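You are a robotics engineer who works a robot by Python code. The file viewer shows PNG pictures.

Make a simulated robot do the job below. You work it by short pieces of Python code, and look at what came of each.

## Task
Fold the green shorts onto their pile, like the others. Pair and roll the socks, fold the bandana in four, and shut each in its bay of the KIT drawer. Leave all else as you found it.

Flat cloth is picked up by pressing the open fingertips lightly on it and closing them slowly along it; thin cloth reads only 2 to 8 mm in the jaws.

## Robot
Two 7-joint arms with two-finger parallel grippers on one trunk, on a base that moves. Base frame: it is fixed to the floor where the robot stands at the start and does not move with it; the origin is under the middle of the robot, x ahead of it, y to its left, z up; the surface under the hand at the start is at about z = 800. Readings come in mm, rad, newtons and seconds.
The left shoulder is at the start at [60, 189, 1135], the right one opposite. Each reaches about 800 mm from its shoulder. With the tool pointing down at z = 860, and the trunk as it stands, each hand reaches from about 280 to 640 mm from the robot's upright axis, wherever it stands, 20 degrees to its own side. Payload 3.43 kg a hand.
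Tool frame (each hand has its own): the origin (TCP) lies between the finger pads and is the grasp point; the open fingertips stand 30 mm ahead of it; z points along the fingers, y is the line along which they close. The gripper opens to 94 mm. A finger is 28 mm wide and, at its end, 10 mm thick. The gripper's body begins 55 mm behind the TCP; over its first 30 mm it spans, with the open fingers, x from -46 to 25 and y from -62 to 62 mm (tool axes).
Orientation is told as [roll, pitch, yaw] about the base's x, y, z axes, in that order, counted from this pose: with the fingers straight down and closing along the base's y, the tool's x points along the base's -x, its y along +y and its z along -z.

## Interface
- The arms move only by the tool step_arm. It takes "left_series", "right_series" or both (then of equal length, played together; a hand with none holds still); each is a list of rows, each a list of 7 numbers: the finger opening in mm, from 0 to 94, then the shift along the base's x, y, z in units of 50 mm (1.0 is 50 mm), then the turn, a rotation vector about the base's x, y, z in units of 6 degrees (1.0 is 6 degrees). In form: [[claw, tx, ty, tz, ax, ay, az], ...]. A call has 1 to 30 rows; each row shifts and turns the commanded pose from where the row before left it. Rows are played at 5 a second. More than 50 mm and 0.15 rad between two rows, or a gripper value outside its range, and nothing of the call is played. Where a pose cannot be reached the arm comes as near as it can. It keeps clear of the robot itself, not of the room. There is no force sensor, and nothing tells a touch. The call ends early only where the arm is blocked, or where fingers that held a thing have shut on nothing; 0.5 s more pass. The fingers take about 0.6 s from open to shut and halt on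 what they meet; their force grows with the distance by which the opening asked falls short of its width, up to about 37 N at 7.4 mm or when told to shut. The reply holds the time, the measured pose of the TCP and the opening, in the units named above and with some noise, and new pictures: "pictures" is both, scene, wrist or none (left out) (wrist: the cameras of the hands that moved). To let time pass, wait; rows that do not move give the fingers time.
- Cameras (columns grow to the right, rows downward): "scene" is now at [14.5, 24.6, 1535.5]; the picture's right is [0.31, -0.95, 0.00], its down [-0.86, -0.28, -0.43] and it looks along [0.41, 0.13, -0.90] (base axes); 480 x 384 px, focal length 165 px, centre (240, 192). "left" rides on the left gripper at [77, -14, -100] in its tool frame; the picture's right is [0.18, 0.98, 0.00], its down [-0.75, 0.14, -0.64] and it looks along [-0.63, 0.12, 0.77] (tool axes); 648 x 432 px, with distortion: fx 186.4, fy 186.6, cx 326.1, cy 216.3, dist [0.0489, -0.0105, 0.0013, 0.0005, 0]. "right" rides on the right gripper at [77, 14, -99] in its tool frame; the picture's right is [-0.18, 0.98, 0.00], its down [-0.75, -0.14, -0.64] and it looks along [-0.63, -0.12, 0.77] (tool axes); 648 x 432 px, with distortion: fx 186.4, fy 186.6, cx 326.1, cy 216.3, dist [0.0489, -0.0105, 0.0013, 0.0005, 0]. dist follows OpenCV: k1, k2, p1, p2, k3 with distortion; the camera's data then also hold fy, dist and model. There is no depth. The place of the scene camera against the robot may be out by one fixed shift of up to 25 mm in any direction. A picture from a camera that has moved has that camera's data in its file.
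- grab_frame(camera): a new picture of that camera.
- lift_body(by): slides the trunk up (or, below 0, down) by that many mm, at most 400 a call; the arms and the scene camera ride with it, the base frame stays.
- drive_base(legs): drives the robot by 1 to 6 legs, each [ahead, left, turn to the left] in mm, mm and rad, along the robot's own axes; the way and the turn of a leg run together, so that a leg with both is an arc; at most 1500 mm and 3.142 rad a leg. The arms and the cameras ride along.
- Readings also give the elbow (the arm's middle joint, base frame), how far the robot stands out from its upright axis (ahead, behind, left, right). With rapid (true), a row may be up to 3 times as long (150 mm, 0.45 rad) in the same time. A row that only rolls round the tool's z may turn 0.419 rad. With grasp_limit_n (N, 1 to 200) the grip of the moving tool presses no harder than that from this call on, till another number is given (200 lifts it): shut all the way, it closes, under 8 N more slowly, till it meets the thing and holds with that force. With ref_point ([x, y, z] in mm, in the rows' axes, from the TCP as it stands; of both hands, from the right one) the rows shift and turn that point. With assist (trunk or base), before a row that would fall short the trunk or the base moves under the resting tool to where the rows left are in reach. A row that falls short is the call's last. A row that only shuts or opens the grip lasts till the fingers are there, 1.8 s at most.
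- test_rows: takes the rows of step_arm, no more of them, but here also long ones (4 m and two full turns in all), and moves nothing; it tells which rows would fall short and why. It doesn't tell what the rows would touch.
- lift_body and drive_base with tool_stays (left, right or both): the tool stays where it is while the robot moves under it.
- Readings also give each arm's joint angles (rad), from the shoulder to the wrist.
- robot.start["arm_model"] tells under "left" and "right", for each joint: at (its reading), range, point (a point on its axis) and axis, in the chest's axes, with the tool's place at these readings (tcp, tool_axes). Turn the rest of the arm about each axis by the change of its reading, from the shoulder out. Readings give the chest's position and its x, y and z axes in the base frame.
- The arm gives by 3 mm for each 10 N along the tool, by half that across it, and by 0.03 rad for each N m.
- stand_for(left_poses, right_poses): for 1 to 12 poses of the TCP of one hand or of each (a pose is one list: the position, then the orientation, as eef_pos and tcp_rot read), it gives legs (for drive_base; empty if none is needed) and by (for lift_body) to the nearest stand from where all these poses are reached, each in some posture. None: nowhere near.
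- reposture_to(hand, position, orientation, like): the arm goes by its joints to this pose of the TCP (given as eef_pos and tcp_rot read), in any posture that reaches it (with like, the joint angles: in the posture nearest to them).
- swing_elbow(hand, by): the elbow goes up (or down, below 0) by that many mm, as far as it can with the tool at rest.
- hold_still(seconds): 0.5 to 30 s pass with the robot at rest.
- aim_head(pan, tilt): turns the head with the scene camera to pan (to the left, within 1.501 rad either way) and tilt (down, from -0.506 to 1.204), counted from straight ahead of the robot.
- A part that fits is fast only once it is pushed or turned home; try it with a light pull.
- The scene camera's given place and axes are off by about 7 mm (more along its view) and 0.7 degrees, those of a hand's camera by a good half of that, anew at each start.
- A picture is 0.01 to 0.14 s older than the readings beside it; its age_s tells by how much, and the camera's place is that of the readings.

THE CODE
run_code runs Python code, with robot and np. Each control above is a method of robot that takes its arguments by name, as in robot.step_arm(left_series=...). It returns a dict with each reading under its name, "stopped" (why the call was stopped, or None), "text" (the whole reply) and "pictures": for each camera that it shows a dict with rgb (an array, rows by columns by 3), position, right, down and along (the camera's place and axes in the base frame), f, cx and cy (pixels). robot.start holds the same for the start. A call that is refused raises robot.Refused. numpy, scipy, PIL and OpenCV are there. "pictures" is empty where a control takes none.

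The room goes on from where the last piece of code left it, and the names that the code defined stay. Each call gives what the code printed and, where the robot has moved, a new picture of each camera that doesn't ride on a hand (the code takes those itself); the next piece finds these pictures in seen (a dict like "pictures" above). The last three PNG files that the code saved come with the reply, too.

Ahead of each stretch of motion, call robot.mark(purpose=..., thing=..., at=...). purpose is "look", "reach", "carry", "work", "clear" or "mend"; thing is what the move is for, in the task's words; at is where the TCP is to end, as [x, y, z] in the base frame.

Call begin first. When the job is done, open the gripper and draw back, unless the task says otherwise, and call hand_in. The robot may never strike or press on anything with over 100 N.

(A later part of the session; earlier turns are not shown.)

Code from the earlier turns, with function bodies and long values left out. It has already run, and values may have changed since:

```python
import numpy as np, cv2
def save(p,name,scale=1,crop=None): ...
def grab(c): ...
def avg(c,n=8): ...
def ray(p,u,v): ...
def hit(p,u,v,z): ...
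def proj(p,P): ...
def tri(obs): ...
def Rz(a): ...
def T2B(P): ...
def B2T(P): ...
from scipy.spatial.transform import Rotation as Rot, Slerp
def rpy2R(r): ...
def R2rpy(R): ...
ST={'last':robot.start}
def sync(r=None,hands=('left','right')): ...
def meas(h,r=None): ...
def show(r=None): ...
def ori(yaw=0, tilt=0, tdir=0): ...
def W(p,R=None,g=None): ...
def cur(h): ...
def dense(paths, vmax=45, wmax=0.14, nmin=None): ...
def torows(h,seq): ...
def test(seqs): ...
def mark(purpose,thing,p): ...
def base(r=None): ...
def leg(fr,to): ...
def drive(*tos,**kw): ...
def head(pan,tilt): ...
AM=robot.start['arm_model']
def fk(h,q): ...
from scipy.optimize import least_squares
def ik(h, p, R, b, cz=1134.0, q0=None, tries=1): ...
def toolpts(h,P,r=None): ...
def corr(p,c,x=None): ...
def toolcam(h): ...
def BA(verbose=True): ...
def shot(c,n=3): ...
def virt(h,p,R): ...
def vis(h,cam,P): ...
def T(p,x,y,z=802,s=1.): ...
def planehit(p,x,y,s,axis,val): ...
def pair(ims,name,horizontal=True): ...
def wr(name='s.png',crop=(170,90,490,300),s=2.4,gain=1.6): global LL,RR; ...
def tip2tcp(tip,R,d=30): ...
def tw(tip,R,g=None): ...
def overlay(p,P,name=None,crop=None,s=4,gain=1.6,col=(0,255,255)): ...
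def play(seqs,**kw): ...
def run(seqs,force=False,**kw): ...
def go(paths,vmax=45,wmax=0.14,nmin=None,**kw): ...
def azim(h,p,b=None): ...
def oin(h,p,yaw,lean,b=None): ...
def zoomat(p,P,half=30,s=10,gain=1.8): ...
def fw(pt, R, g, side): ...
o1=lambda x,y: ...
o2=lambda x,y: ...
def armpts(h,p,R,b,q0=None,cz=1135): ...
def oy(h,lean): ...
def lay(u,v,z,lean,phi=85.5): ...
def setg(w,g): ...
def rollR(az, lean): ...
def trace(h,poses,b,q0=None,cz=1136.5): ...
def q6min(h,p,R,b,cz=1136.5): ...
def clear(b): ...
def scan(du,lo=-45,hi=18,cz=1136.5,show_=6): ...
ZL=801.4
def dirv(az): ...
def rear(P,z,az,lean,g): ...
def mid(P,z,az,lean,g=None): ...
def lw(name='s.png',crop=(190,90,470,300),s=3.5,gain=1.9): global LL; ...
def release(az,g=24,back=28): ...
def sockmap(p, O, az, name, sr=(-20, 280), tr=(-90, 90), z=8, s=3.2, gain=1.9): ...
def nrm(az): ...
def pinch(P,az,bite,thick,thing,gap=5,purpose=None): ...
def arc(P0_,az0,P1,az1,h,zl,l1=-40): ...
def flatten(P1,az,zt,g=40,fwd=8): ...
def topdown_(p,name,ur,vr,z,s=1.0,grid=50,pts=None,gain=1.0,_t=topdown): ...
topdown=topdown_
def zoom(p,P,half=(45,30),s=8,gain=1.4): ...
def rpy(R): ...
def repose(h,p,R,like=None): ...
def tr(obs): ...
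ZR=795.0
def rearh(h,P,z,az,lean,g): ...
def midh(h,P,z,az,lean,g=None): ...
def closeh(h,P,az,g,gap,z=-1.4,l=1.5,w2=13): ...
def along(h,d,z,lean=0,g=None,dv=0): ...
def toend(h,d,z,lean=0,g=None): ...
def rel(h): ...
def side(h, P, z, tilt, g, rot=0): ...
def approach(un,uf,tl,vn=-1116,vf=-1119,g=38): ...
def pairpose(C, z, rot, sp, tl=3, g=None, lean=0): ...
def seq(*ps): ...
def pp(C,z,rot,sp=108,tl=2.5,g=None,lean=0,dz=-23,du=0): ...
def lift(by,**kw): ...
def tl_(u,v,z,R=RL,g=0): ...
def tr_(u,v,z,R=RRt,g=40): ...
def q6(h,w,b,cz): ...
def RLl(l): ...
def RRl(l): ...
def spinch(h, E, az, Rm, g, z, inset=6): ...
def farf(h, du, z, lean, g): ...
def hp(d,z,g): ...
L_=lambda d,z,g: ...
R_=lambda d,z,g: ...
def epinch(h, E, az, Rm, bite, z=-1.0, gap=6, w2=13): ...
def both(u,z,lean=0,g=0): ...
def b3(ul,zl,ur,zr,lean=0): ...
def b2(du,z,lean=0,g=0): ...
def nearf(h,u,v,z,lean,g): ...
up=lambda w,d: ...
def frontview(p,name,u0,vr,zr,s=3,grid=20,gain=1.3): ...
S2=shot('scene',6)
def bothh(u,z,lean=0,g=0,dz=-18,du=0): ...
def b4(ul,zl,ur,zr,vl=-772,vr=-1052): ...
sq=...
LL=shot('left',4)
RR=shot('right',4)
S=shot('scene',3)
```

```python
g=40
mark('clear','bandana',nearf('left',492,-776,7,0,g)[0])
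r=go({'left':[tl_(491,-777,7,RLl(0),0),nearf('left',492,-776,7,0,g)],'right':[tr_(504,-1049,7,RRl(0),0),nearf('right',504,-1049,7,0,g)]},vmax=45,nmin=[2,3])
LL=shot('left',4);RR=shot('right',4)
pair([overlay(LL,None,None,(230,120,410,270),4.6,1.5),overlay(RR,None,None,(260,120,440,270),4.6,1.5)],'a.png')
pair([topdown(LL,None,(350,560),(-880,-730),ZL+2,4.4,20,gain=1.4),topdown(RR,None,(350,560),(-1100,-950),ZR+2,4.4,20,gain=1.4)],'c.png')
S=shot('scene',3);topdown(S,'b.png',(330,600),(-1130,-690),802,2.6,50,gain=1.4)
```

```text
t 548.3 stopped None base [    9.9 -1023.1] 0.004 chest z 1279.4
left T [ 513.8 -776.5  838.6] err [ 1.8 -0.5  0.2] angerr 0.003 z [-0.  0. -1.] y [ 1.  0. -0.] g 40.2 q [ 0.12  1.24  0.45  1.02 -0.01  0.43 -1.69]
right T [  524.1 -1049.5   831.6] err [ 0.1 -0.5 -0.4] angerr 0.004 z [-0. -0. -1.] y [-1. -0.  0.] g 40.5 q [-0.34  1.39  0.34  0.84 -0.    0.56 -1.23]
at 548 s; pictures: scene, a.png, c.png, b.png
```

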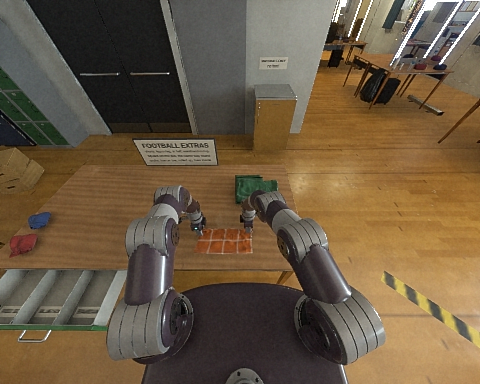

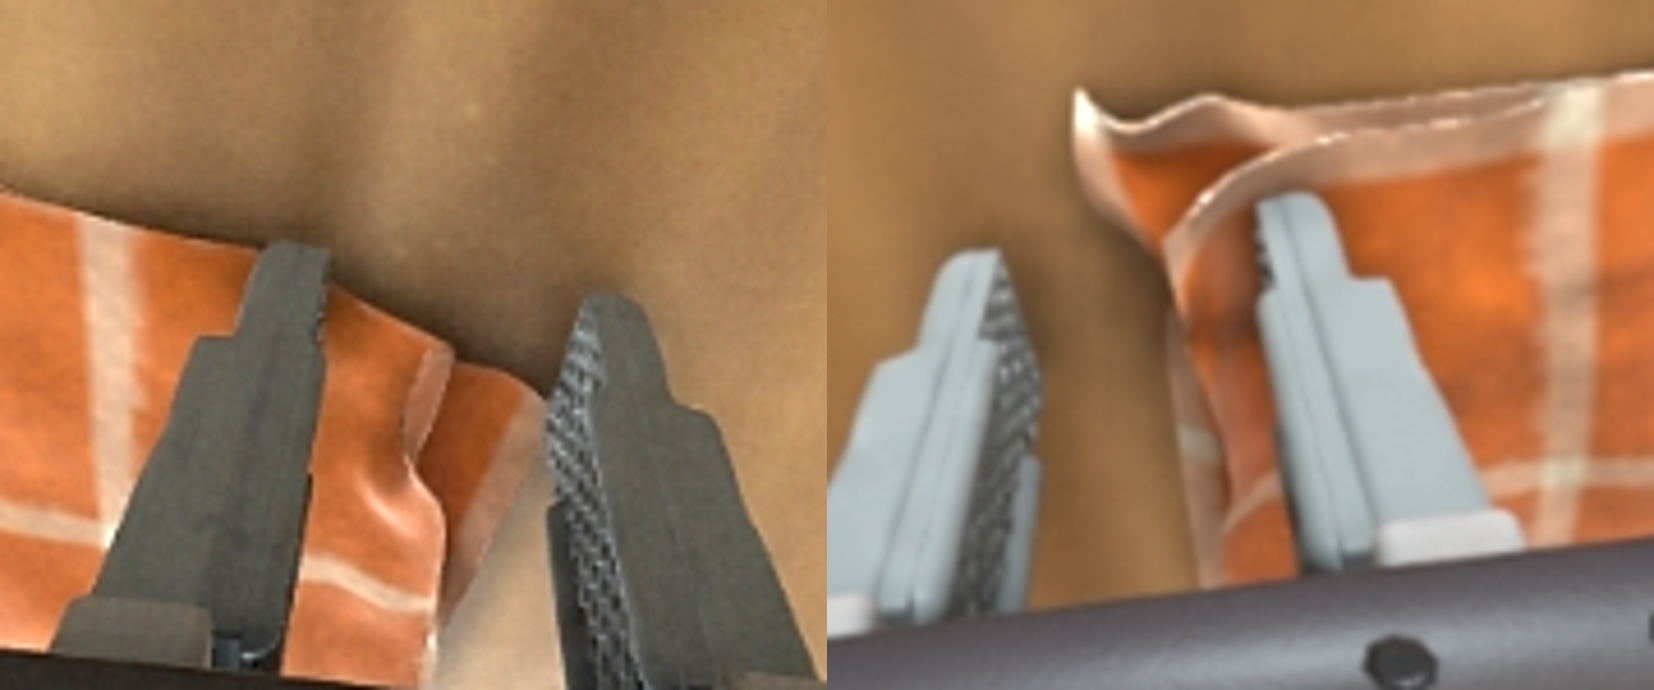

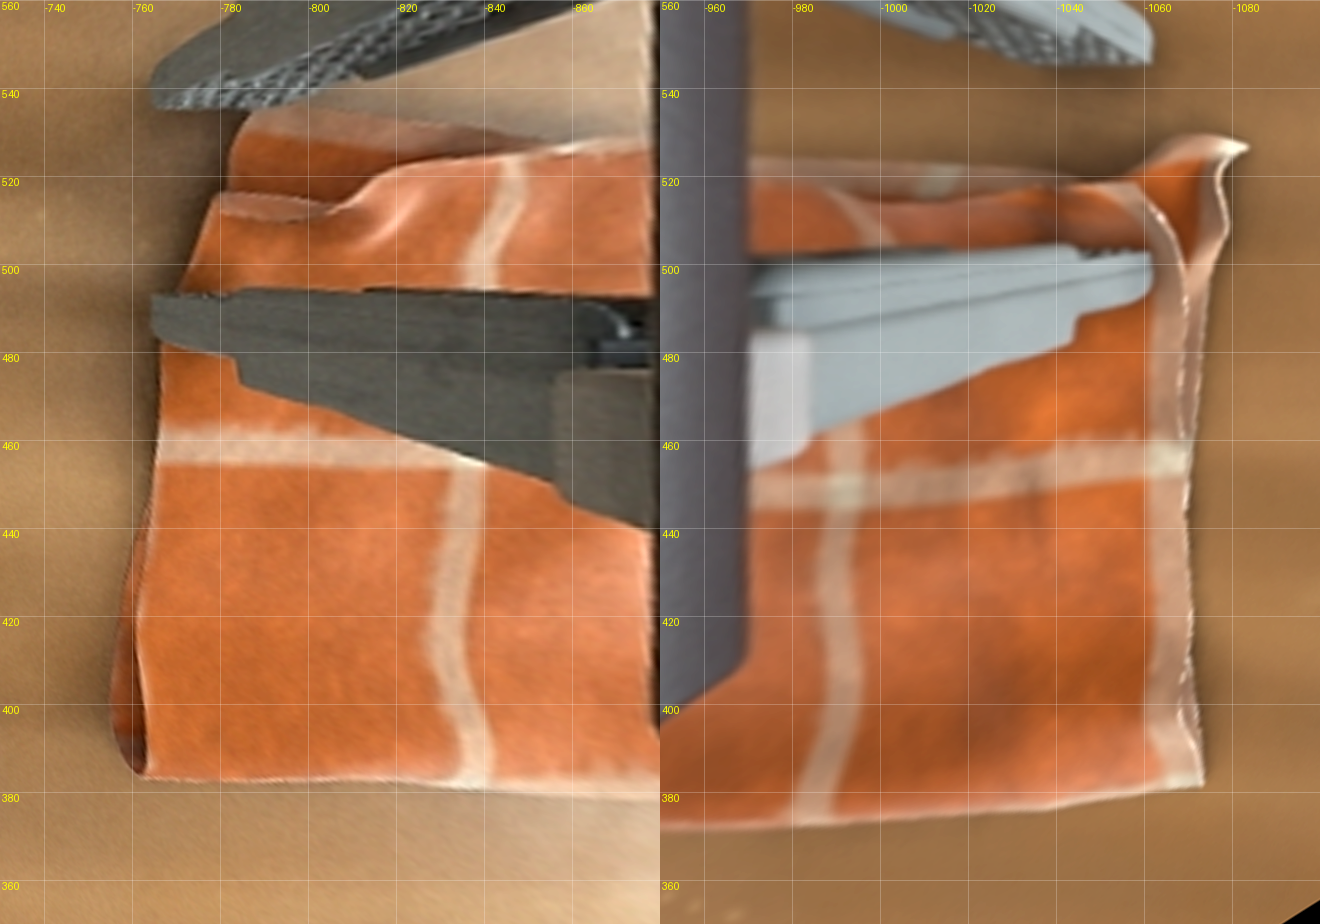

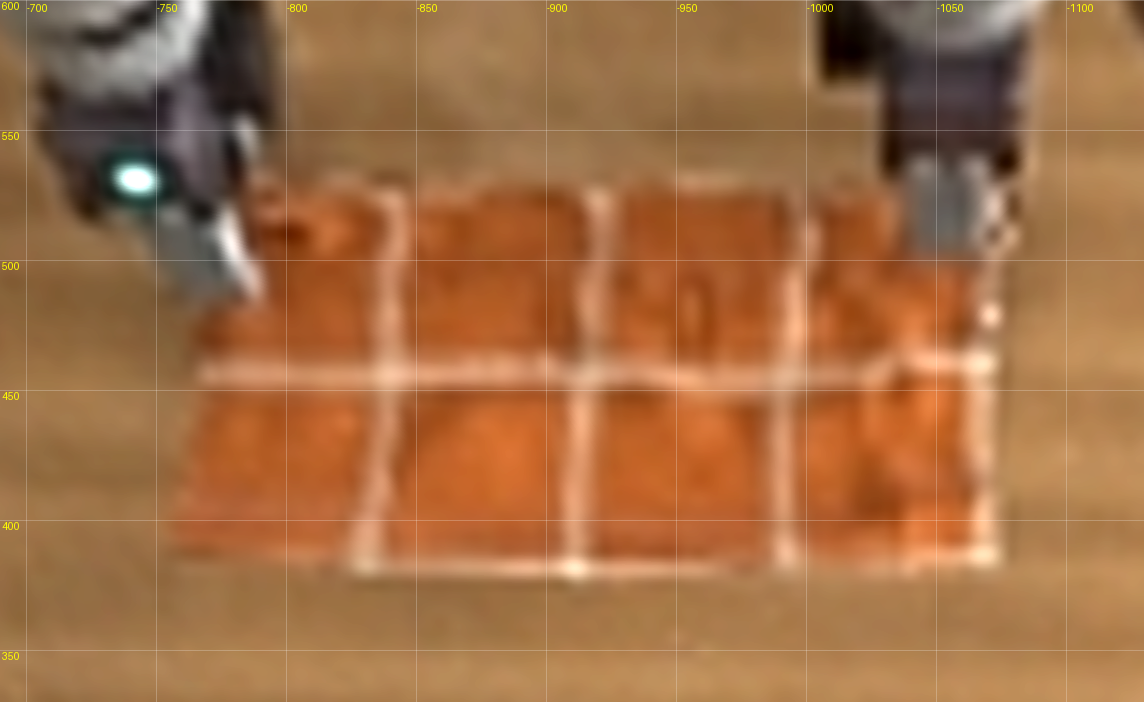

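```python
def Rend(h,tl=0,ln=2):
    R=ori(0,tl,0) if h=='left' else ori(180,tl,180)
    return Rot.from_rotvec(np.radians(ln)*np.array([1,0,0])).as_matrix()@R   # tips toward +v
print(Rend('left')[:,2],Rend('right')[:,2])
for tl,un,uf in ((0,393,509),(0,396,507),(1,396,507),(0,399,505)):
    dnL,clL=epinch('left',(un,-1071),90,Rend('left',tl),28,z=-1.4,gap=7)
    dnR,clR=epinch('right',(uf,-1071),90,Rend('right',tl),28,z=-1.4,gap=18)
    paths={'left':[tl_(510,-785,40,ori(-85,0,0),38),tl_(440,-930,55,ori(-42,0,0),36),up(dnL[0],[0,0,16])]+dnL+clL,
           'right':[tr_(526,-1050,40,ori(95,0,0),42),tr_(522,-1060,45,ori(140,0,0),44),up(dnR[0],[0,0,16])]+dnR+clR}
    print(tl,un,uf,test(dense(paths,40,.14)))
```

```text
[ 0.          0.0348995  -0.99939083] [ 0.          0.0348995  -0.99939083]
0 393 509 every row is in reach
0 396 507 every row is in reach
1 396 507 every row is in reach
0 399 505 every row is in reach
at 548 s; pictures: scene
```

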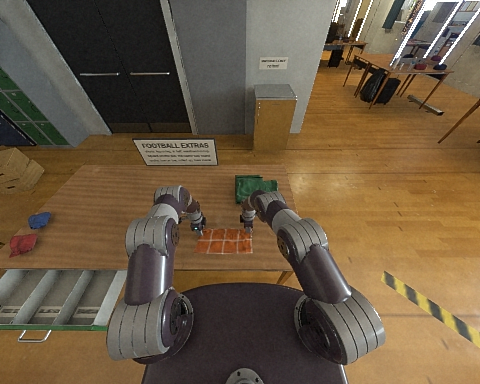

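```python
def linkpts(h,q,n=12):
    P,R,pts=fk(h,q)
    wrist=pts[5];el=pts[3]
    A=[el+(wrist-el)*s for s in np.linspace(0,1,n)];Bp=[wrist+(P-R[:,2]*55-wrist)*s for s in np.linspace(0,1,n)]
    return np.array(A),np.array(Bp)
def gapLR(wl,wr_,b,cz,ql=None,qr=None):
    el,ql=ik('left',wl[0],wl[1],b,cz,ql);er,qr=ik('right',wr_[0],wr_[1],b,cz,qr)
    La,Lb=linkpts('left',ql);Ra,Rb=linkpts('right',qr)
    d=lambda X,Y: round(float(np.linalg.norm(X[:,None]-Y[None],axis=-1).min()))
    return dict(e=(round(el,1),round(er,1)),q6=(round(ql[5],2),round(qr[5],2)),q7=(round(ql[6],2),round(qr[6],2)),ff=d(La,Ra),fh=d(La,Rb),hf=d(Lb,Ra),hh=d(Lb,Rb))
dnL,clL=epinch('left',(393.5,-1071),90,Rend('left',0),28,z=-1.4,gap=7)
dnR,clR=epinch('right',(509,-1071),90,Rend('right',0),28,z=-1.4,gap=18)
print(gapLR(dnL[1],dnR[1],base(),1279.4));print(gapLR(clL[-1],clR[-1],base(),1279.4))
o=pairpose((451,-1050),ZL,0,108,2.5);print(gapLR(o['left'],o['right'],base(),1279.4))
for rot,z,C,tl in ((0,880,(451,-1030),2),(0,980,(451,-980),3),(-30,1060,(470,-960),3),(-60,1110,(490,-980),3),(-90,1125,(500,-1000),3)):
    o=pairpose(C,z,rot,116,tl);print(rot,z,gapLR(o['left'],o['right'],base(),1279.4))
print(np.round(AM['left']['range'],2))
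```

```text
{'e': (np.float64(0.0), np.float64(0.0)), 'q6': (np.float64(0.31), np.float64(0.48)), 'q7': (np.float64(0.7), np.float64(-2.9)), 'ff': 88, 'fh': 116, 'hf': 94, 'hh': 116}
{'e': (np.float64(0.0), np.float64(0.0)), 'q6': (np.float64(0.29), np.float64(0.5)), 'q7': (np.float64(0.68), np.float64(-2.86)), 'ff': 85, 'fh': 116, 'hf': 92, 'hh': 116}
{'e': (np.float64(0.0), np.float64(0.0)), 'q6': (np.float64(0.23), np.float64(0.58)), 'q7': (np.float64(0.69), np.float64(-2.81)), 'ff': 91, 'fh': 129, 'hf': 101, 'hh': 116}
0 880 {'e': (np.float64(0.0), np.float64(0.0)), 'q6': (np.float64(0.23), np.float64(0.62)), 'q7': (np.float64(0.62), np.float64(-2.77)), 'ff': 91, 'fh': 132, 'hf': 102, 'hh': 122}
0 980 {'e': (np.float64(0.0), np.float64(0.0)), 'q6': (np.float64(0.28), np.float64(0.82)), 'q7': (np.float64(0.5), np.float64(-2.69)), 'ff': 93, 'fh': 141, 'hf': 97, 'hh': 125}
-30 1060 {'e': (np.float64(0.0), np.float64(0.0)), 'q6': (np.float64(0.46), np.float64(0.94)), 'q7': (np.float64(-0.3), np.float64(-2.21)), 'ff': 121, 'fh': 141, 'hf': 121, 'hh': 125}
-60 1110 {'e': (np.float64(0.0), np.float64(0.0)), 'q6': (np.float64(0.7), np.float64(0.94)), 'q7': (np.float64(-0.88), np.float64(-1.77)), 'ff': 139, 'fh': 141, 'hf': 139, 'hh': 125}
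-90 1125 {'e': (np.float64(0.0), np.float64(0.0)), 'q6': (np.float64(0.87), np.float64(0.87)), 'q7': (np.float64(-1.4), np.float64(-1.29)), 'ff': 141, 'fh': 141, 'hf': 140, 'hh': 125}
[[-2.25  2.25]
 [-0.31  2.71]
 [-0.45  1.66]
 [ 0.03  2.57]
 [-2.86  2.86]
 [-2.01  0.96]
 [-3.    3.  ]]
at 548 s; pictures: none, as the robot has not moved
```

```python
dnL,clL=epinch('left',(394,-1071),90,Rend('left',0.5),28,z=-1.4,gap=7)
dnR,clR=epinch('right',(509,-1071),90,Rend('right',0.5),28,z=-1.4,gap=18)
paths={'left':[tl_(505,-790,42,ori(-84,0,0),38),tl_(425,-935,58,ori(-42,0,0),36),up(dnL[0],[0,0,16])],
       'right':[tr_(526,-1050,40,ori(97,0,0),42),tr_(522,-1060,45,ori(140,0,0),44),up(dnR[0],[0,0,16])]}
mark('reach','bandana',dnL[1][0])
r=go(paths,vmax=[25,35,32])
LL=shot('left',4);RR=shot('right',4)
pair([overlay(LL,None,None,(220,100,440,270),4,1.5),overlay(RR,None,None,(220,100,440,270),4,1.5)],'a.png')
pair([topdown(LL,None,(360,500),(-1110,-990),ZL+2,5.5,10,gain=1.4),topdown(RR,None,(420,560),(-1110,-990),ZR+2,5.5,10,gain=1.4)],'c.png')
```

```text
t 552.6 stopped None base [    9.9 -1023.1] 0.004 chest z 1279.5
left T [  395.1 -1061.8   862.9] err [ 1.4 -0.3 -0.1] angerr 0.003 z [ 0.01  0.04 -1.  ] y [-0.    1.    0.04] g 34.3 q [-0.63  1.01  0.63  1.21 -0.13  0.3   0.75]
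right T [  509.9 -1067.3   856.6] err [ 0.6 -0.3  0. ] angerr 0.004 z [-0.01  0.03 -1.  ] y [ 0.   -1.   -0.03] g 46.4 q [-0.3   1.22  0.44  0.99  0.08  0.49 -2.92]
at 553 s; pictures: scene, a.png, c.png
```

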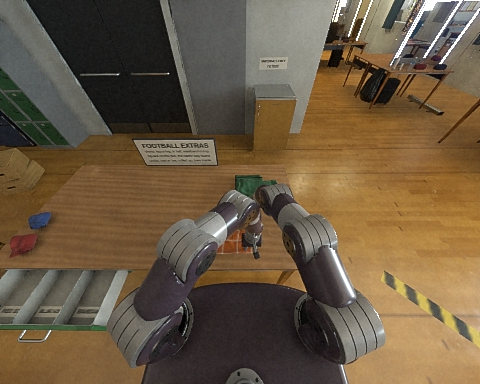

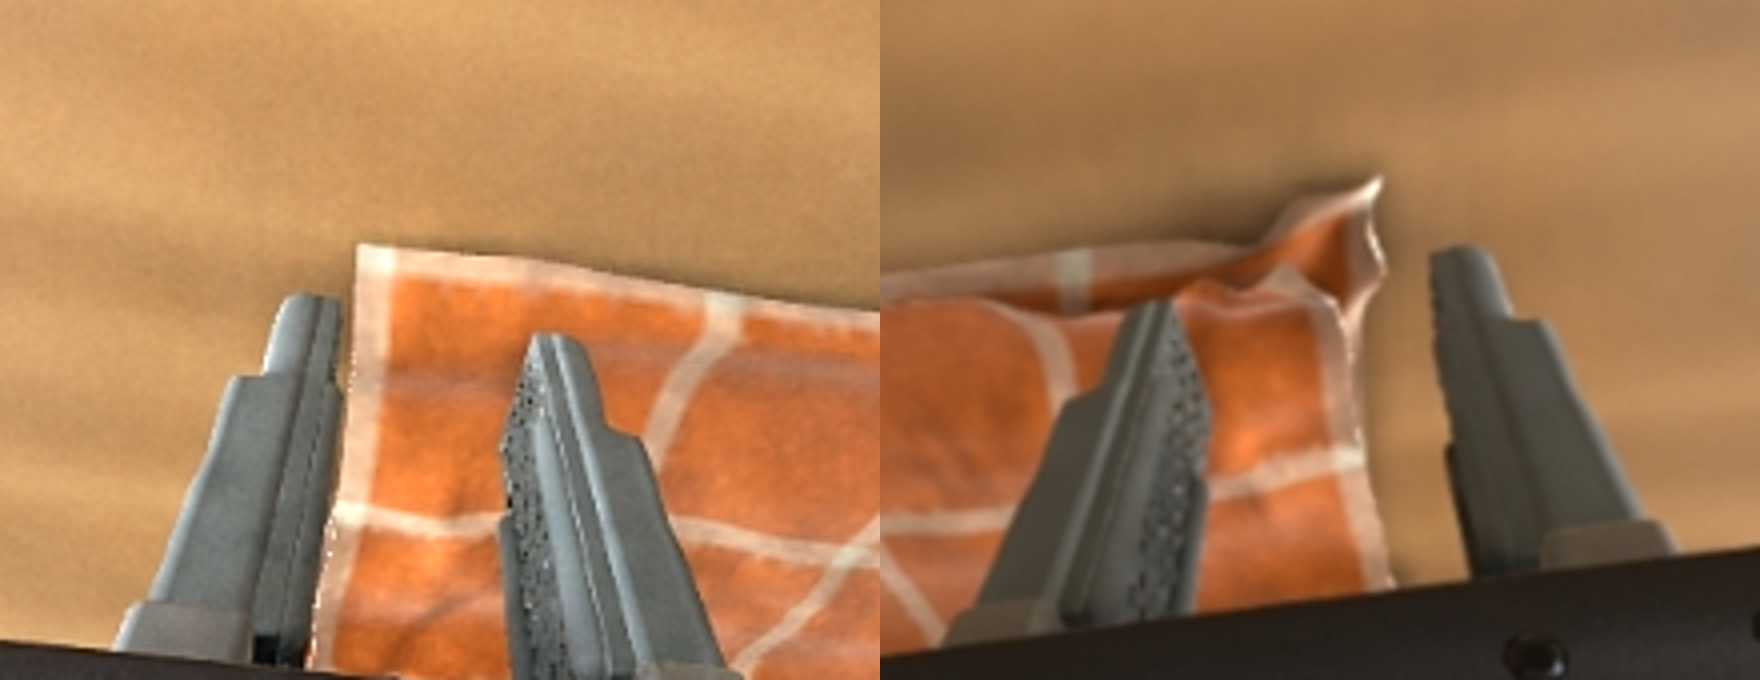

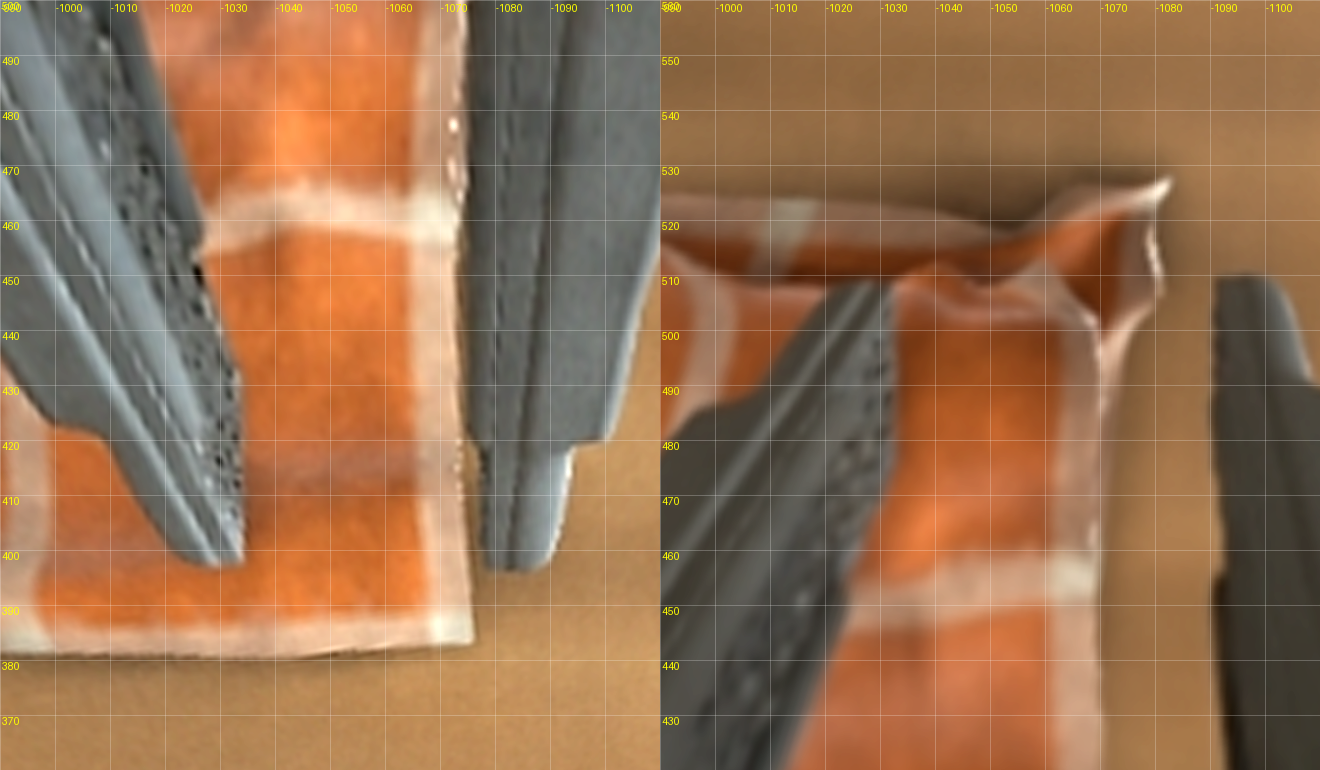

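```python
dnL,clL=epinch('left',(394,-1075),90,Rend('left',0.5),29,z=-1.4,gap=7)
dnR,clR=epinch('right',(509,-1071),90,Rend('right',0.5),28,z=-1.4,gap=18)
r=go({'left':[up(dnL[1],[-13,0,22]),up(dnL[1],[-2,0,7]),dnL[1]],'right':[up(dnR[1],[-15,0,22]),up(dnR[1],[-2,0,7]),dnR[1]]},vmax=[14,10,5])
LL=shot('left',4);RR=shot('right',4)
pair([overlay(LL,None,None,(250,120,410,260),5.4,1.6),overlay(RR,None,None,(250,120,410,260),5.4,1.6)],'a.png')
```

```text
STOPPED stopped in row 4 (right hand): the arm was blocked; the commanded pose is now the measured one t: 554.0
left_eef_pos: [757.2, -841.0, 853.0]
left_tcp_rot: [0.037, -0.012, 0.392]
left_gripper_width: 34.3
left_joint angles: [-0.651, 1.028, 0.649, 1.199, -0.134, 0.279, 0.789]
left_elbow: [655.0, -822.0, 1311.0]
right_eef_pos: [860.3, -806.4, 843.5]
right_tcp_rot: [-0.035, -0.016, -2.761]
right_gripper_width: 46.4
right_joint angles: [-0.298, 1.222, 0.471, 1.011, 0.087, 0.442, -2.916]
right_elbow: [752.2, -904.1, 1279.9]
left joints allow a turn about the tool's z of: [0.175, -2.269]
right joints allow a turn about the tool's z of: [5.934, 0.0]
trunk travel left (down, up): [-852.0, 138.0]
robot x, y, heading: [393.5, -944.5, 0.389]
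stands out: [600.0, 250.0, 280.0, 270.0]
chest position: [392.7, -942.8, 1279.4]
chest axes: [[0.9265, 0.3763, -0.0016], [-0.3763, 0.9265, 0.0004], [0.0016, 0.0003, 1.0]]
head pan, tilt: [0.0, 0.85]
stopped in row 4 (right hand): the arm was blocked; the commanded pose is now the measured one
Traceback (most recent call last):
  File "code202", line 4, in <module>
    r=go({'left':[up(dnL[1],[-13,0,22]),up(dnL[1],[-2,0,7]),dnL[1]],'right':[up(dnR[1],[-15,0,22]),up(dnR[1],[-2,0,7]),dnR[1]]},vmax=[14,10,5])
  File "code25", line 22, in go
    def go(paths,vmax=45,wmax=0.14,nmin=None,**kw): return run(dense(paths,vmax,wmax,nmin),**kw)
                                                           ~~~^^^^^^^^^^^^^^^^^^^^^^^^^^^^^^^^^^
  File "code25", line 21, in run
    r=play(seqs,**kw);show(r);return r
  File "code25", line 16, in play
    print('STOPPED',r['stopped'],r['text']); sync(r,list(seqs)); raise RuntimeError('move ended early')
                                                                 ^^^^^^^^^^^^^^^^^^^^^^^^^^^^^^^^^^^^^^
RuntimeError: move ended early
at 554 s; pictures: scene
```

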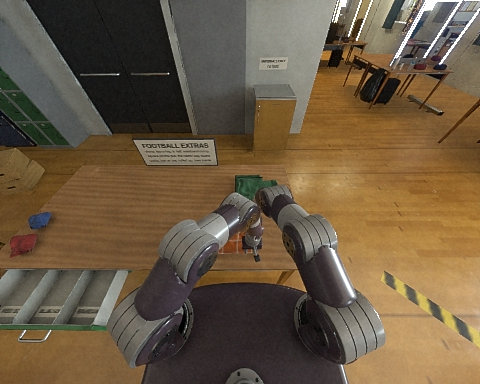

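```python
show()
ql=np.array(ST['last']['left_joint angles']);qr=np.array(ST['last']['right_joint angles'])
La,Lb=linkpts('left',ql,30);Ra,Rb=linkpts('right',qr,30)
D=np.linalg.norm(La[:,None]-Ra[None],axis=-1);print(D.min(),np.unravel_index(D.argmin(),D.shape))
D=np.linalg.norm(Lb[:,None]-Ra[None],axis=-1);print(D.min(),np.unravel_index(D.argmin(),D.shape))
print(np.round(fk('left',ql)[2]),np.round(fk('right',qr)[2]))
print(test(dense({'left':[dnL[1]],'right':[dnR[1]]},5,.14)))
S=shot('scene',5);overlay(S,None,'a.png',(205,170,305,275),10,1.3)
LL=shot('left',4);RR=shot('right',4)
pair([overlay(LL,None,None,(250,120,410,260),5.4,1.6),overlay(RR,None,None,(250,120,410,260),5.4,1.6)],'b.png')
```

```text
t 554.0 stopped stopped in row 4 (right hand): the arm was blocked; the commanded pose is now the measured one base [   10.  -1023.1] 0.004 chest z 1279.4
left T [  385.9 -1063.8   853. ] err [0. 0. 0.] angerr 0.0 z [ 0.01  0.04 -1.  ] y [-0.01  1.    0.04] g 34.3 q [-0.65  1.03  0.65  1.2  -0.13  0.28  0.79]
right T [  494.5 -1070.5   843.5] err [0. 0. 0.] angerr 0.0 z [-0.02  0.04 -1.  ] y [-0.   -1.   -0.03] g 46.4 q [-0.3   1.22  0.47  1.01  0.09  0.44 -2.92]
89.95061898729122 (np.int64(21), np.int64(15))
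95.45089551601858 (np.int64(0), np.int64(22))
[[  58.  188.  -99.]
 [  58.  188.    1.]
 [ 166.  105.   83.]
 [ 289.   12.   32.]
 [ 334.  -22.  -43.]
 [ 372.  -51. -220.]
 [ 373.  -49. -290.]] [[  58. -190. -100.]
 [  58. -190.    0.]
 [ 201. -146.   55.]
 [ 347. -101.    1.]
 [ 413.  -81.  -62.]
 [ 487.  -58. -229.]
 [ 486.  -56. -299.]]
every row is in reach
at 554 s; pictures: scene, a.png, b.png
```

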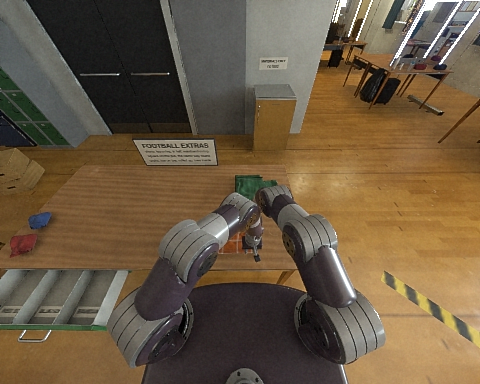

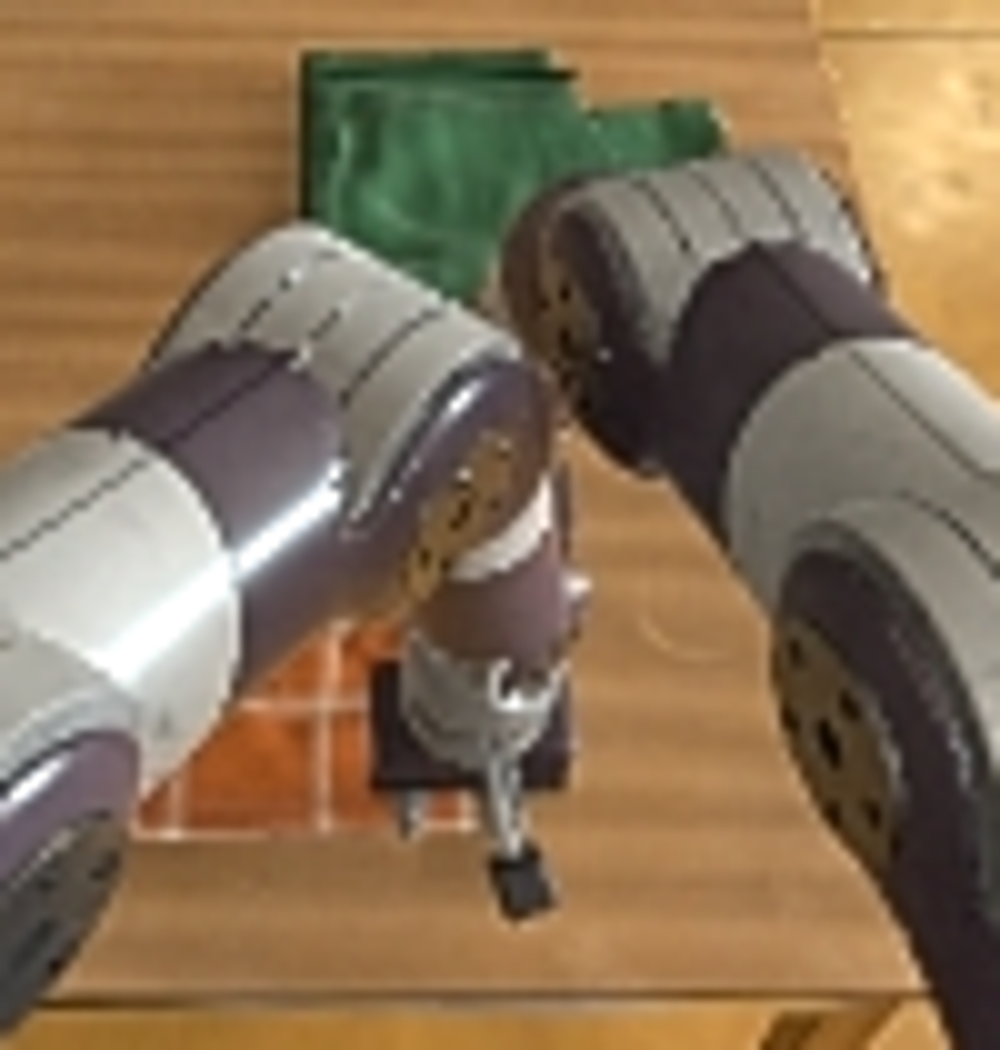

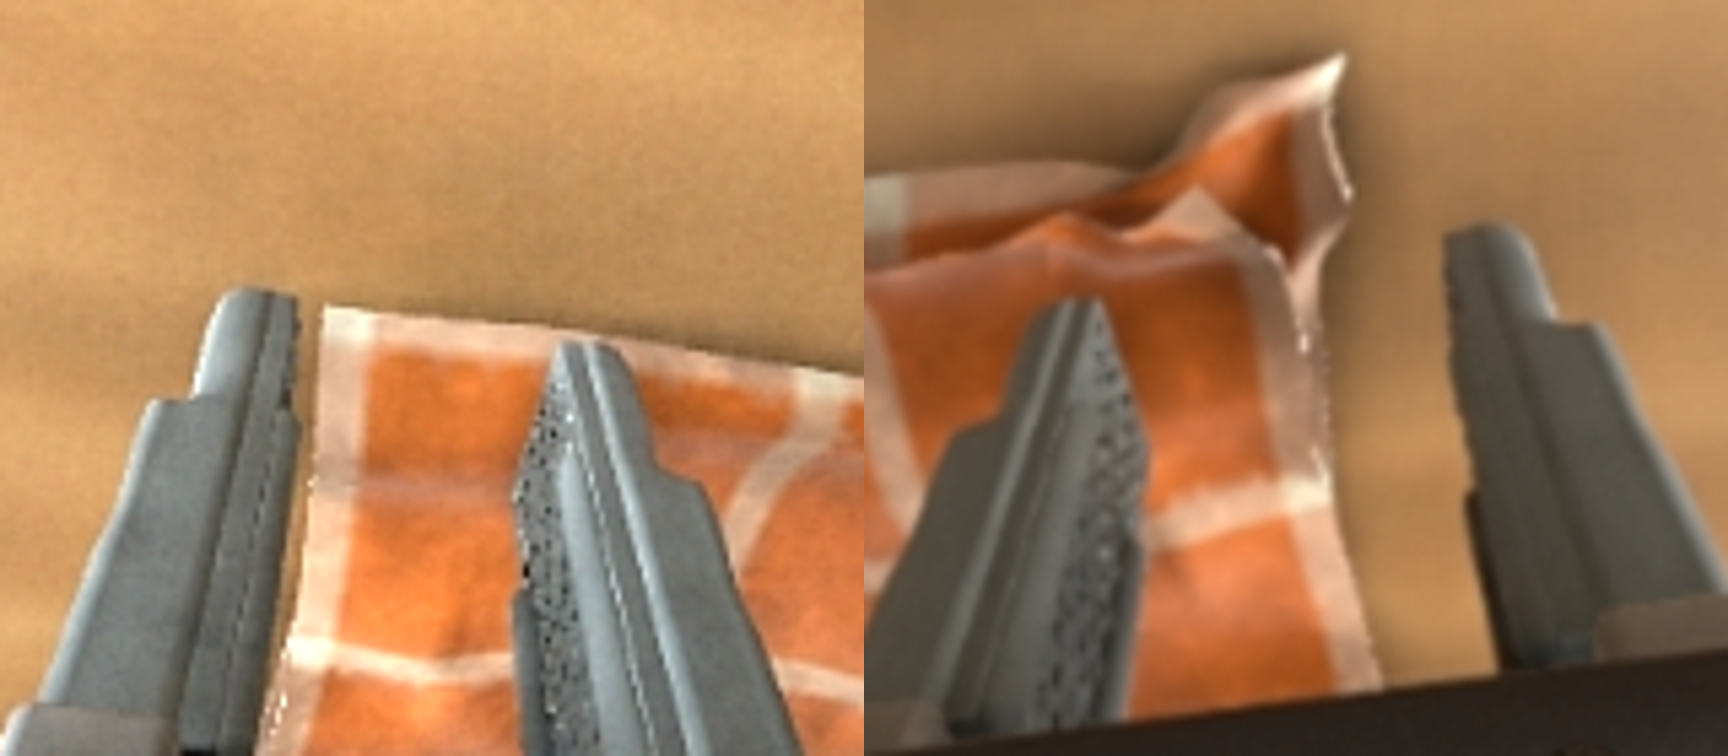

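```python
def nat(h,w,b,cz):
    # posture with the elbow kept as the controller keeps it (q5 near 0)
    pc=Rz(-b[2])@(np.array(w[0],float)-[b[0],b[1],cz]);Rc=Rz(-b[2])@w[1]
    rg=np.array(AM[h]['range']);q0=np.clip(np.array(ST['last'][h+'_joint angles']),rg[:,0]+.03,rg[:,1]-.03)
    def f(q):
        P,Q,_=fk(h,q);return np.r_[P-pc,200*Rot.from_matrix(Q@Rc.T).as_rotvec(),3*(q[4]-q0[4]*0.5)]
    s=least_squares(f,q0,bounds=(rg[:,0]+.02,rg[:,1]-.02),max_nfev=100);return s.x
for b in ((10,-1023,0),(10,-1090,0),(10,-1090,.15),(10,-1130,.2),(20,-1160,.25),(30,-1200,.3),(10,-1023,.2),(-20,-1090,.15)):
    print(b,gapLR(dnL[1],dnR[1],b,1279.4,nat('left',dnL[1],b,1279.4),nat('right',dnR[1],b,1279.4)))
for tlL,tlR in ((3,0.5),(0.5,3),(3,3),(6,0.5),(0.5,6)):
    a=epinch('left',(394,-1075),90,Rend('left',tlL),29,z=-1.4,gap=7)[0][1];c=epinch('right',(509,-1071),90,Rend('right',tlR),28,z=-1.4,gap=18)[0][1]
    b=base();print(tlL,tlR,gapLR(a,c,b,1279.4,nat('left',a,b,1279.4),nat('right',c,b,1279.4)))
```

```text
(10, -1023, 0) {'e': (np.float64(0.0), np.float64(0.0)), 'q6': (np.float64(0.48), np.float64(0.7)), 'q7': (np.float64(0.69), np.float64(-2.88)), 'ff': 79, 'fh': 119, 'hf': 81, 'hh': 117}
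(10, -1090, 0) {'e': (np.float64(0.0), np.float64(0.0)), 'q6': (np.float64(0.48), np.float64(0.71)), 'q7': (np.float64(0.55), np.float64(-2.75)), 'ff': 85, 'fh': 119, 'hf': 85, 'hh': 117}
(10, -1090, 0.15) {'e': (np.float64(0.0), np.float64(0.0)), 'q6': (np.float64(0.49), np.float64(0.68)), 'q7': (np.float64(0.53), np.float64(-2.75)), 'ff': 87, 'fh': 119, 'hf': 87, 'hh': 117}
(10, -1130, 0.2) {'e': (np.float64(0.0), np.float64(0.0)), 'q6': (np.float64(0.5), np.float64(0.63)), 'q7': (np.float64(0.43), np.float64(-2.67)), 'ff': 92, 'fh': 119, 'hf': 92, 'hh': 117}
(20, -1160, 0.25) {'e': (np.float64(0.0), np.float64(0.0)), 'q6': (np.float64(0.49), np.float64(0.64)), 'q7': (np.float64(0.36), np.float64(-2.6)), 'ff': 94, 'fh': 119, 'hf': 94, 'hh': 117}
(30, -1200, 0.3) {'e': (np.float64(0.0), np.float64(0.0)), 'q6': (np.float64(0.48), np.float64(0.63)), 'q7': (np.float64(0.25), np.float64(-2.52)), 'ff': 98, 'fh': 119, 'hf': 98, 'hh': 117}
(10, -1023, 0.2) {'e': (np.float64(0.0), np.float64(0.0)), 'q6': (np.float64(0.5), np.float64(0.61)), 'q7': (np.float64(0.65), np.float64(-2.9)), 'ff': 86, 'fh': 119, 'hf': 87, 'hh': 117}
(-20, -1090, 0.15) {'e': (np.float64(0.0), np.float64(0.0)), 'q6': (np.float64(0.51), np.float64(0.69)), 'q7': (np.float64(0.49), np.float64(-2.77)), 'ff': 86, 'fh': 119, 'hf': 86, 'hh': 117}
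3 0.5 {'e': (np.float64(0.0), np.float64(0.0)), 'q6': (np.float64(0.63), np.float64(0.63)), 'q7': (np.float64(0.73), np.float64(-2.89)), 'ff': 95, 'fh': 129, 'hf': 95, 'hh': 120}
0.5 3 {'e': (np.float64(0.0), np.float64(0.0)), 'q6': (np.float64(0.48), np.float64(0.77)), 'q7': (np.float64(0.69), np.float64(-2.9)), 'ff': 83, 'fh': 129, 'hf': 86, 'hh': 120}
3 3 {'e': (np.float64(0.0), np.float64(0.0)), 'q6': (np.float64(0.63), np.float64(0.77)), 'q7': (np.float64(0.73), np.float64(-2.9)), 'ff': 93, 'fh': 140, 'hf': 93, 'hh': 124}
6 0.5 {'e': (np.float64(0.0), np.float64(0.0)), 'q6': (np.float64(0.57), np.float64(0.63)), 'q7': (np.float64(0.8), np.float64(-2.89)), 'ff': 104, 'fh': 142, 'hf': 104, 'hh': 125}
0.5 6 {'e': (np.float64(0.0), np.float64(0.0)), 'q6': (np.float64(0.48), np.float64(0.9)), 'q7': (np.float64(0.69), np.float64(-2.91)), 'ff': 82, 'fh': 142, 'hf': 86, 'hh': 125}
at 554 s; pictures: none, as the robot has not moved
```

```python
def Rend2(yaw,tl,ln=2):
    return Rot.from_rotvec(np.radians(ln)*np.array([1,0,0])).as_matrix()@ori(yaw,tl,yaw)
RR2=Rend2(174,0)
dnR,clR=epinch('right',(509,-1071),84,RR2,28,z=-1.4,gap=18)
wait=W(dnR[1][0]+[22,-8,40],RR2,46)
print(gapLR(dnL[1],wait,base(),1279.4))
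leanL=tl_(394,-1047,3,Rend2(0,7,0),0)
print(gapLR(leanL,dnR[1],base(),1279.4),gapLR(leanL,clR[-1],base(),1279.4),gapLR(leanL,up(dnR[1],[-8,0,24]),base(),1279.4))
print(test(dense({'left':[up(dnL[1],[-6,0,20]),dnL[1]],'right':[wait,wait]},[14,7])))
```

```text
{'e': (np.float64(0.0), np.float64(0.0)), 'q6': (np.float64(0.29), np.float64(0.56)), 'q7': (np.float64(0.74), np.float64(-2.81)), 'ff': 113, 'fh': 140, 'hf': 132, 'hh': 139}
{'e': (np.float64(0.0), np.float64(0.0)), 'q6': (np.float64(0.16), np.float64(0.48)), 'q7': (np.float64(1.05), np.float64(-2.8)), 'ff': 117, 'fh': 147, 'hf': 122, 'hh': 128} {'e': (np.float64(0.0), np.float64(0.0)), 'q6': (np.float64(0.16), np.float64(0.51)), 'q7': (np.float64(1.05), np.float64(-2.75)), 'ff': 108, 'fh': 146, 'hf': 118, 'hh': 128} {'e': (np.float64(0.0), np.float64(0.0)), 'q6': (np.float64(0.16), np.float64(0.45)), 'q7': (np.float64(1.05), np.float64(-2.79)), 'ff': 123, 'fh': 139, 'hf': 128, 'hh': 121}
every row is in reach
at 554 s; pictures: scene
```

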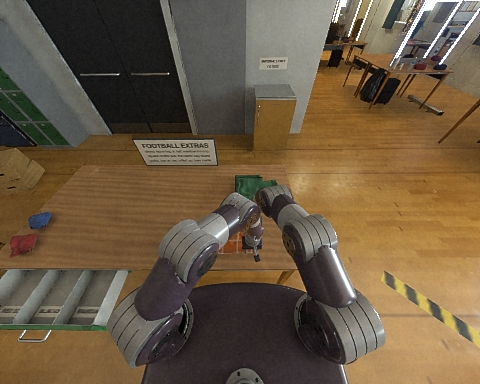

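```python
mark('reach','bandana',dnL[1][0])
r=go({'left':[up(dnL[1],[-7,0,21]),dnL[1]],'right':[W(dnR[1][0]+[14,-5,24],RR2,46),wait]},vmax=[14,7])
leanL=tl_(394,-1046,3,Rend2(0,5.5,0),0)
r=go({'left':clL+[leanL]},nmin=[4,1,1,1])
LL=shot('left',4);RR=shot('right',4)
pair([overlay(LL,None,None,(250,120,410,260),5.4,1.6),overlay(RR,None,None,(240,130,400,270),5.4,1.6)],'a.png')
topdown(RR,'c.png',(380,560),(-1110,-990),ZR+2,5,10,gain=1.4)
```

```text
t 555.9 stopped None base [    9.9 -1023.1] 0.004 chest z 1279.3
left T [  393.2 -1063.8   832.4] err [-0.6  1.2  2.4] angerr 0.009 z [ 0.    0.03 -1.  ] y [0.   1.   0.03] g 36.5 q [-0.64  1.12  0.61  1.13 -0.1   0.3   0.72]
right T [  531.8 -1074.2   863.3] err [ 0.3  0.9 -0.3] angerr 0.001 z [-0.    0.04 -1.  ] y [-0.1  -0.99 -0.03] g 46.4 q [-0.27  1.26  0.39  0.93  0.07  0.55 -2.83]
t 557.8 stopped None base [    9.9 -1023.1] 0.004 chest z 1279.1
left T [  391.3 -1046.1   834.4] err [ 0.1 -0.1  0.1] angerr 0.003 z [ 0.1 -0.  -1. ] y [-0.  1. -0.] g 3.5 q [-0.62  0.99  0.81  1.13 -0.41  0.14  1.02]
right T [  531.6 -1074.5   863.7] err [0.1 0.6 0.1] angerr 0.003 z [-0.    0.04 -1.  ] y [-0.1  -0.99 -0.04] g 46.4 q [-0.27  1.26  0.39  0.93  0.07  0.55 -2.83]
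at 558 s; pictures: scene, a.png, c.png
```

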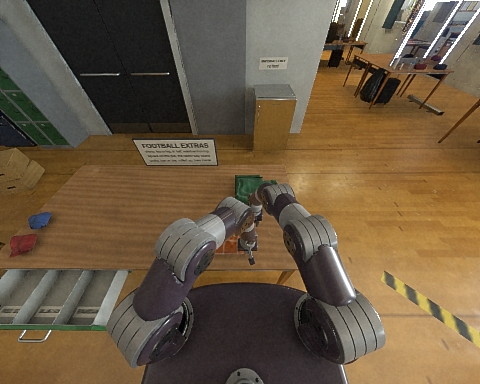

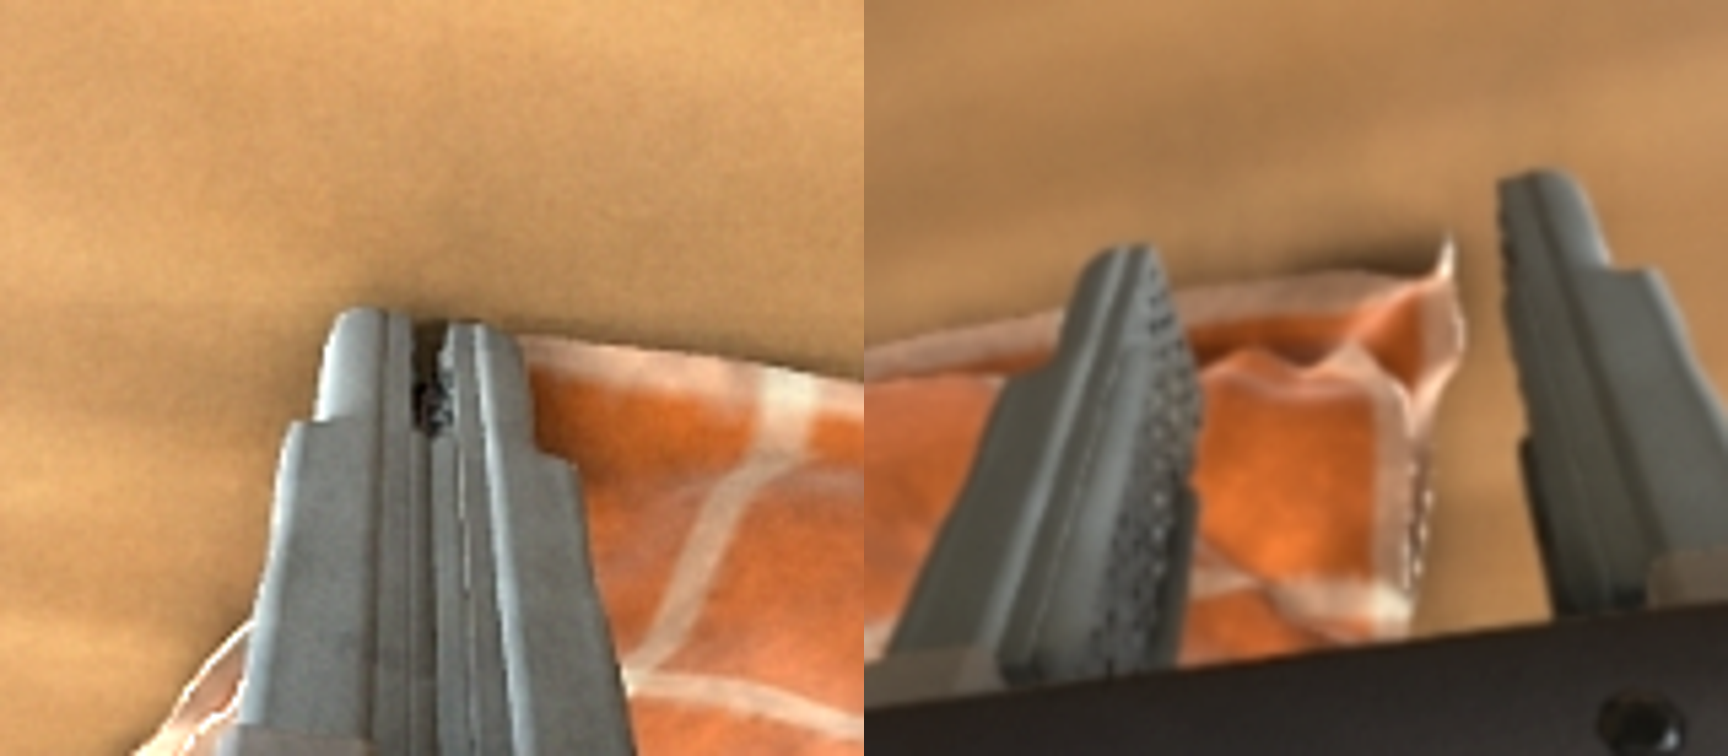

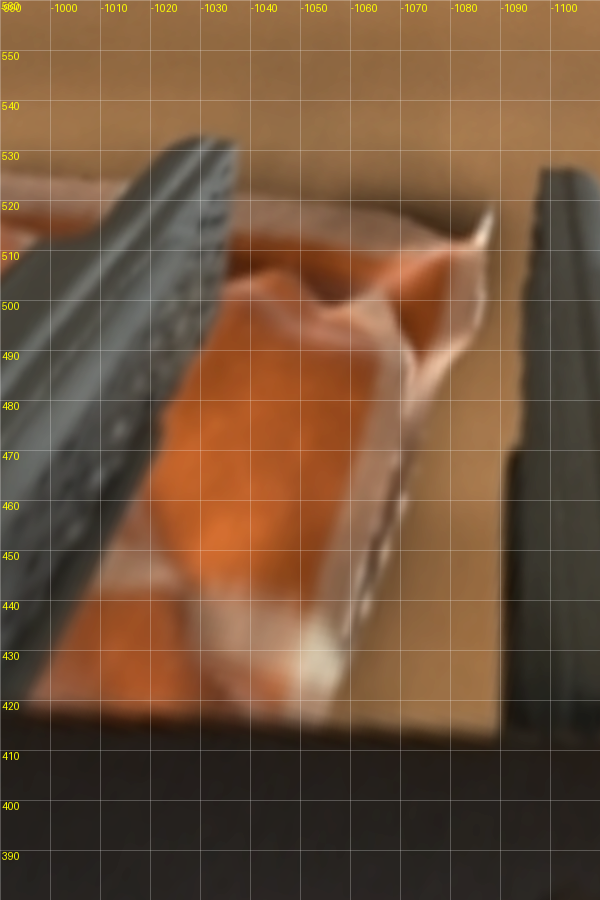

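```python
RR2=Rend2(172,0)
dnR,clR=epinch('right',(501,-1073),82,RR2,28,z=-1.4,gap=20)
cl_=cur('left')
for w in (up(dnR[1],[0,0,27]),dnR[1],clR[-1]): print(gapLR(cl_,w,base(),1279.2))
pth={'right':[up(dnR[1],[2,0,30]),up(dnR[1],[-3,0,20]),up(dnR[1],[0,0,7]),dnR[1]]}
print(test(dense(pth,[18,10,8,5])))
mark('reach','bandana',dnR[1][0])
r=go(pth,vmax=[18,10,8,5])
RR=shot('right',4)
overlay(RR,None,'a.png',(250,120,410,260),6,1.6)
```

```text
{'e': (np.float64(0.0), np.float64(0.0)), 'q6': (np.float64(0.14), np.float64(0.45)), 'q7': (np.float64(1.0), np.float64(-2.77)), 'ff': 118, 'fh': 134, 'hf': 126, 'hh': 120}
{'e': (np.float64(0.0), np.float64(0.0)), 'q6': (np.float64(0.14), np.float64(0.45)), 'q7': (np.float64(1.0), np.float64(-2.77)), 'ff': 109, 'fh': 134, 'hf': 113, 'hh': 119}
{'e': (np.float64(0.0), np.float64(0.0)), 'q6': (np.float64(0.14), np.float64(0.48)), 'q7': (np.float64(1.0), np.float64(-2.72)), 'ff': 99, 'fh': 133, 'hf': 109, 'hh': 119}
every row is in reach
t 559.8 stopped None base [    9.9 -1023.1] 0.004 chest z 1279.6
left T [  390.9 -1046.3   834.5] err [-0.3 -0.3  0.2] angerr 0.003 z [ 0.1 -0.  -1. ] y [-0.  1. -0.] g 3.5 q [-0.62  0.99  0.81  1.13 -0.41  0.14  1.02]
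right T [  502.  -1069.3   826.8] err [0.4 0.8 3.2] angerr 0.004 z [-0.    0.03 -1.  ] y [-0.14 -0.99 -0.03] g 46.4 q [-0.3   1.3   0.44  0.94  0.08  0.45 -2.78]
at 560 s; pictures: scene, a.png
```

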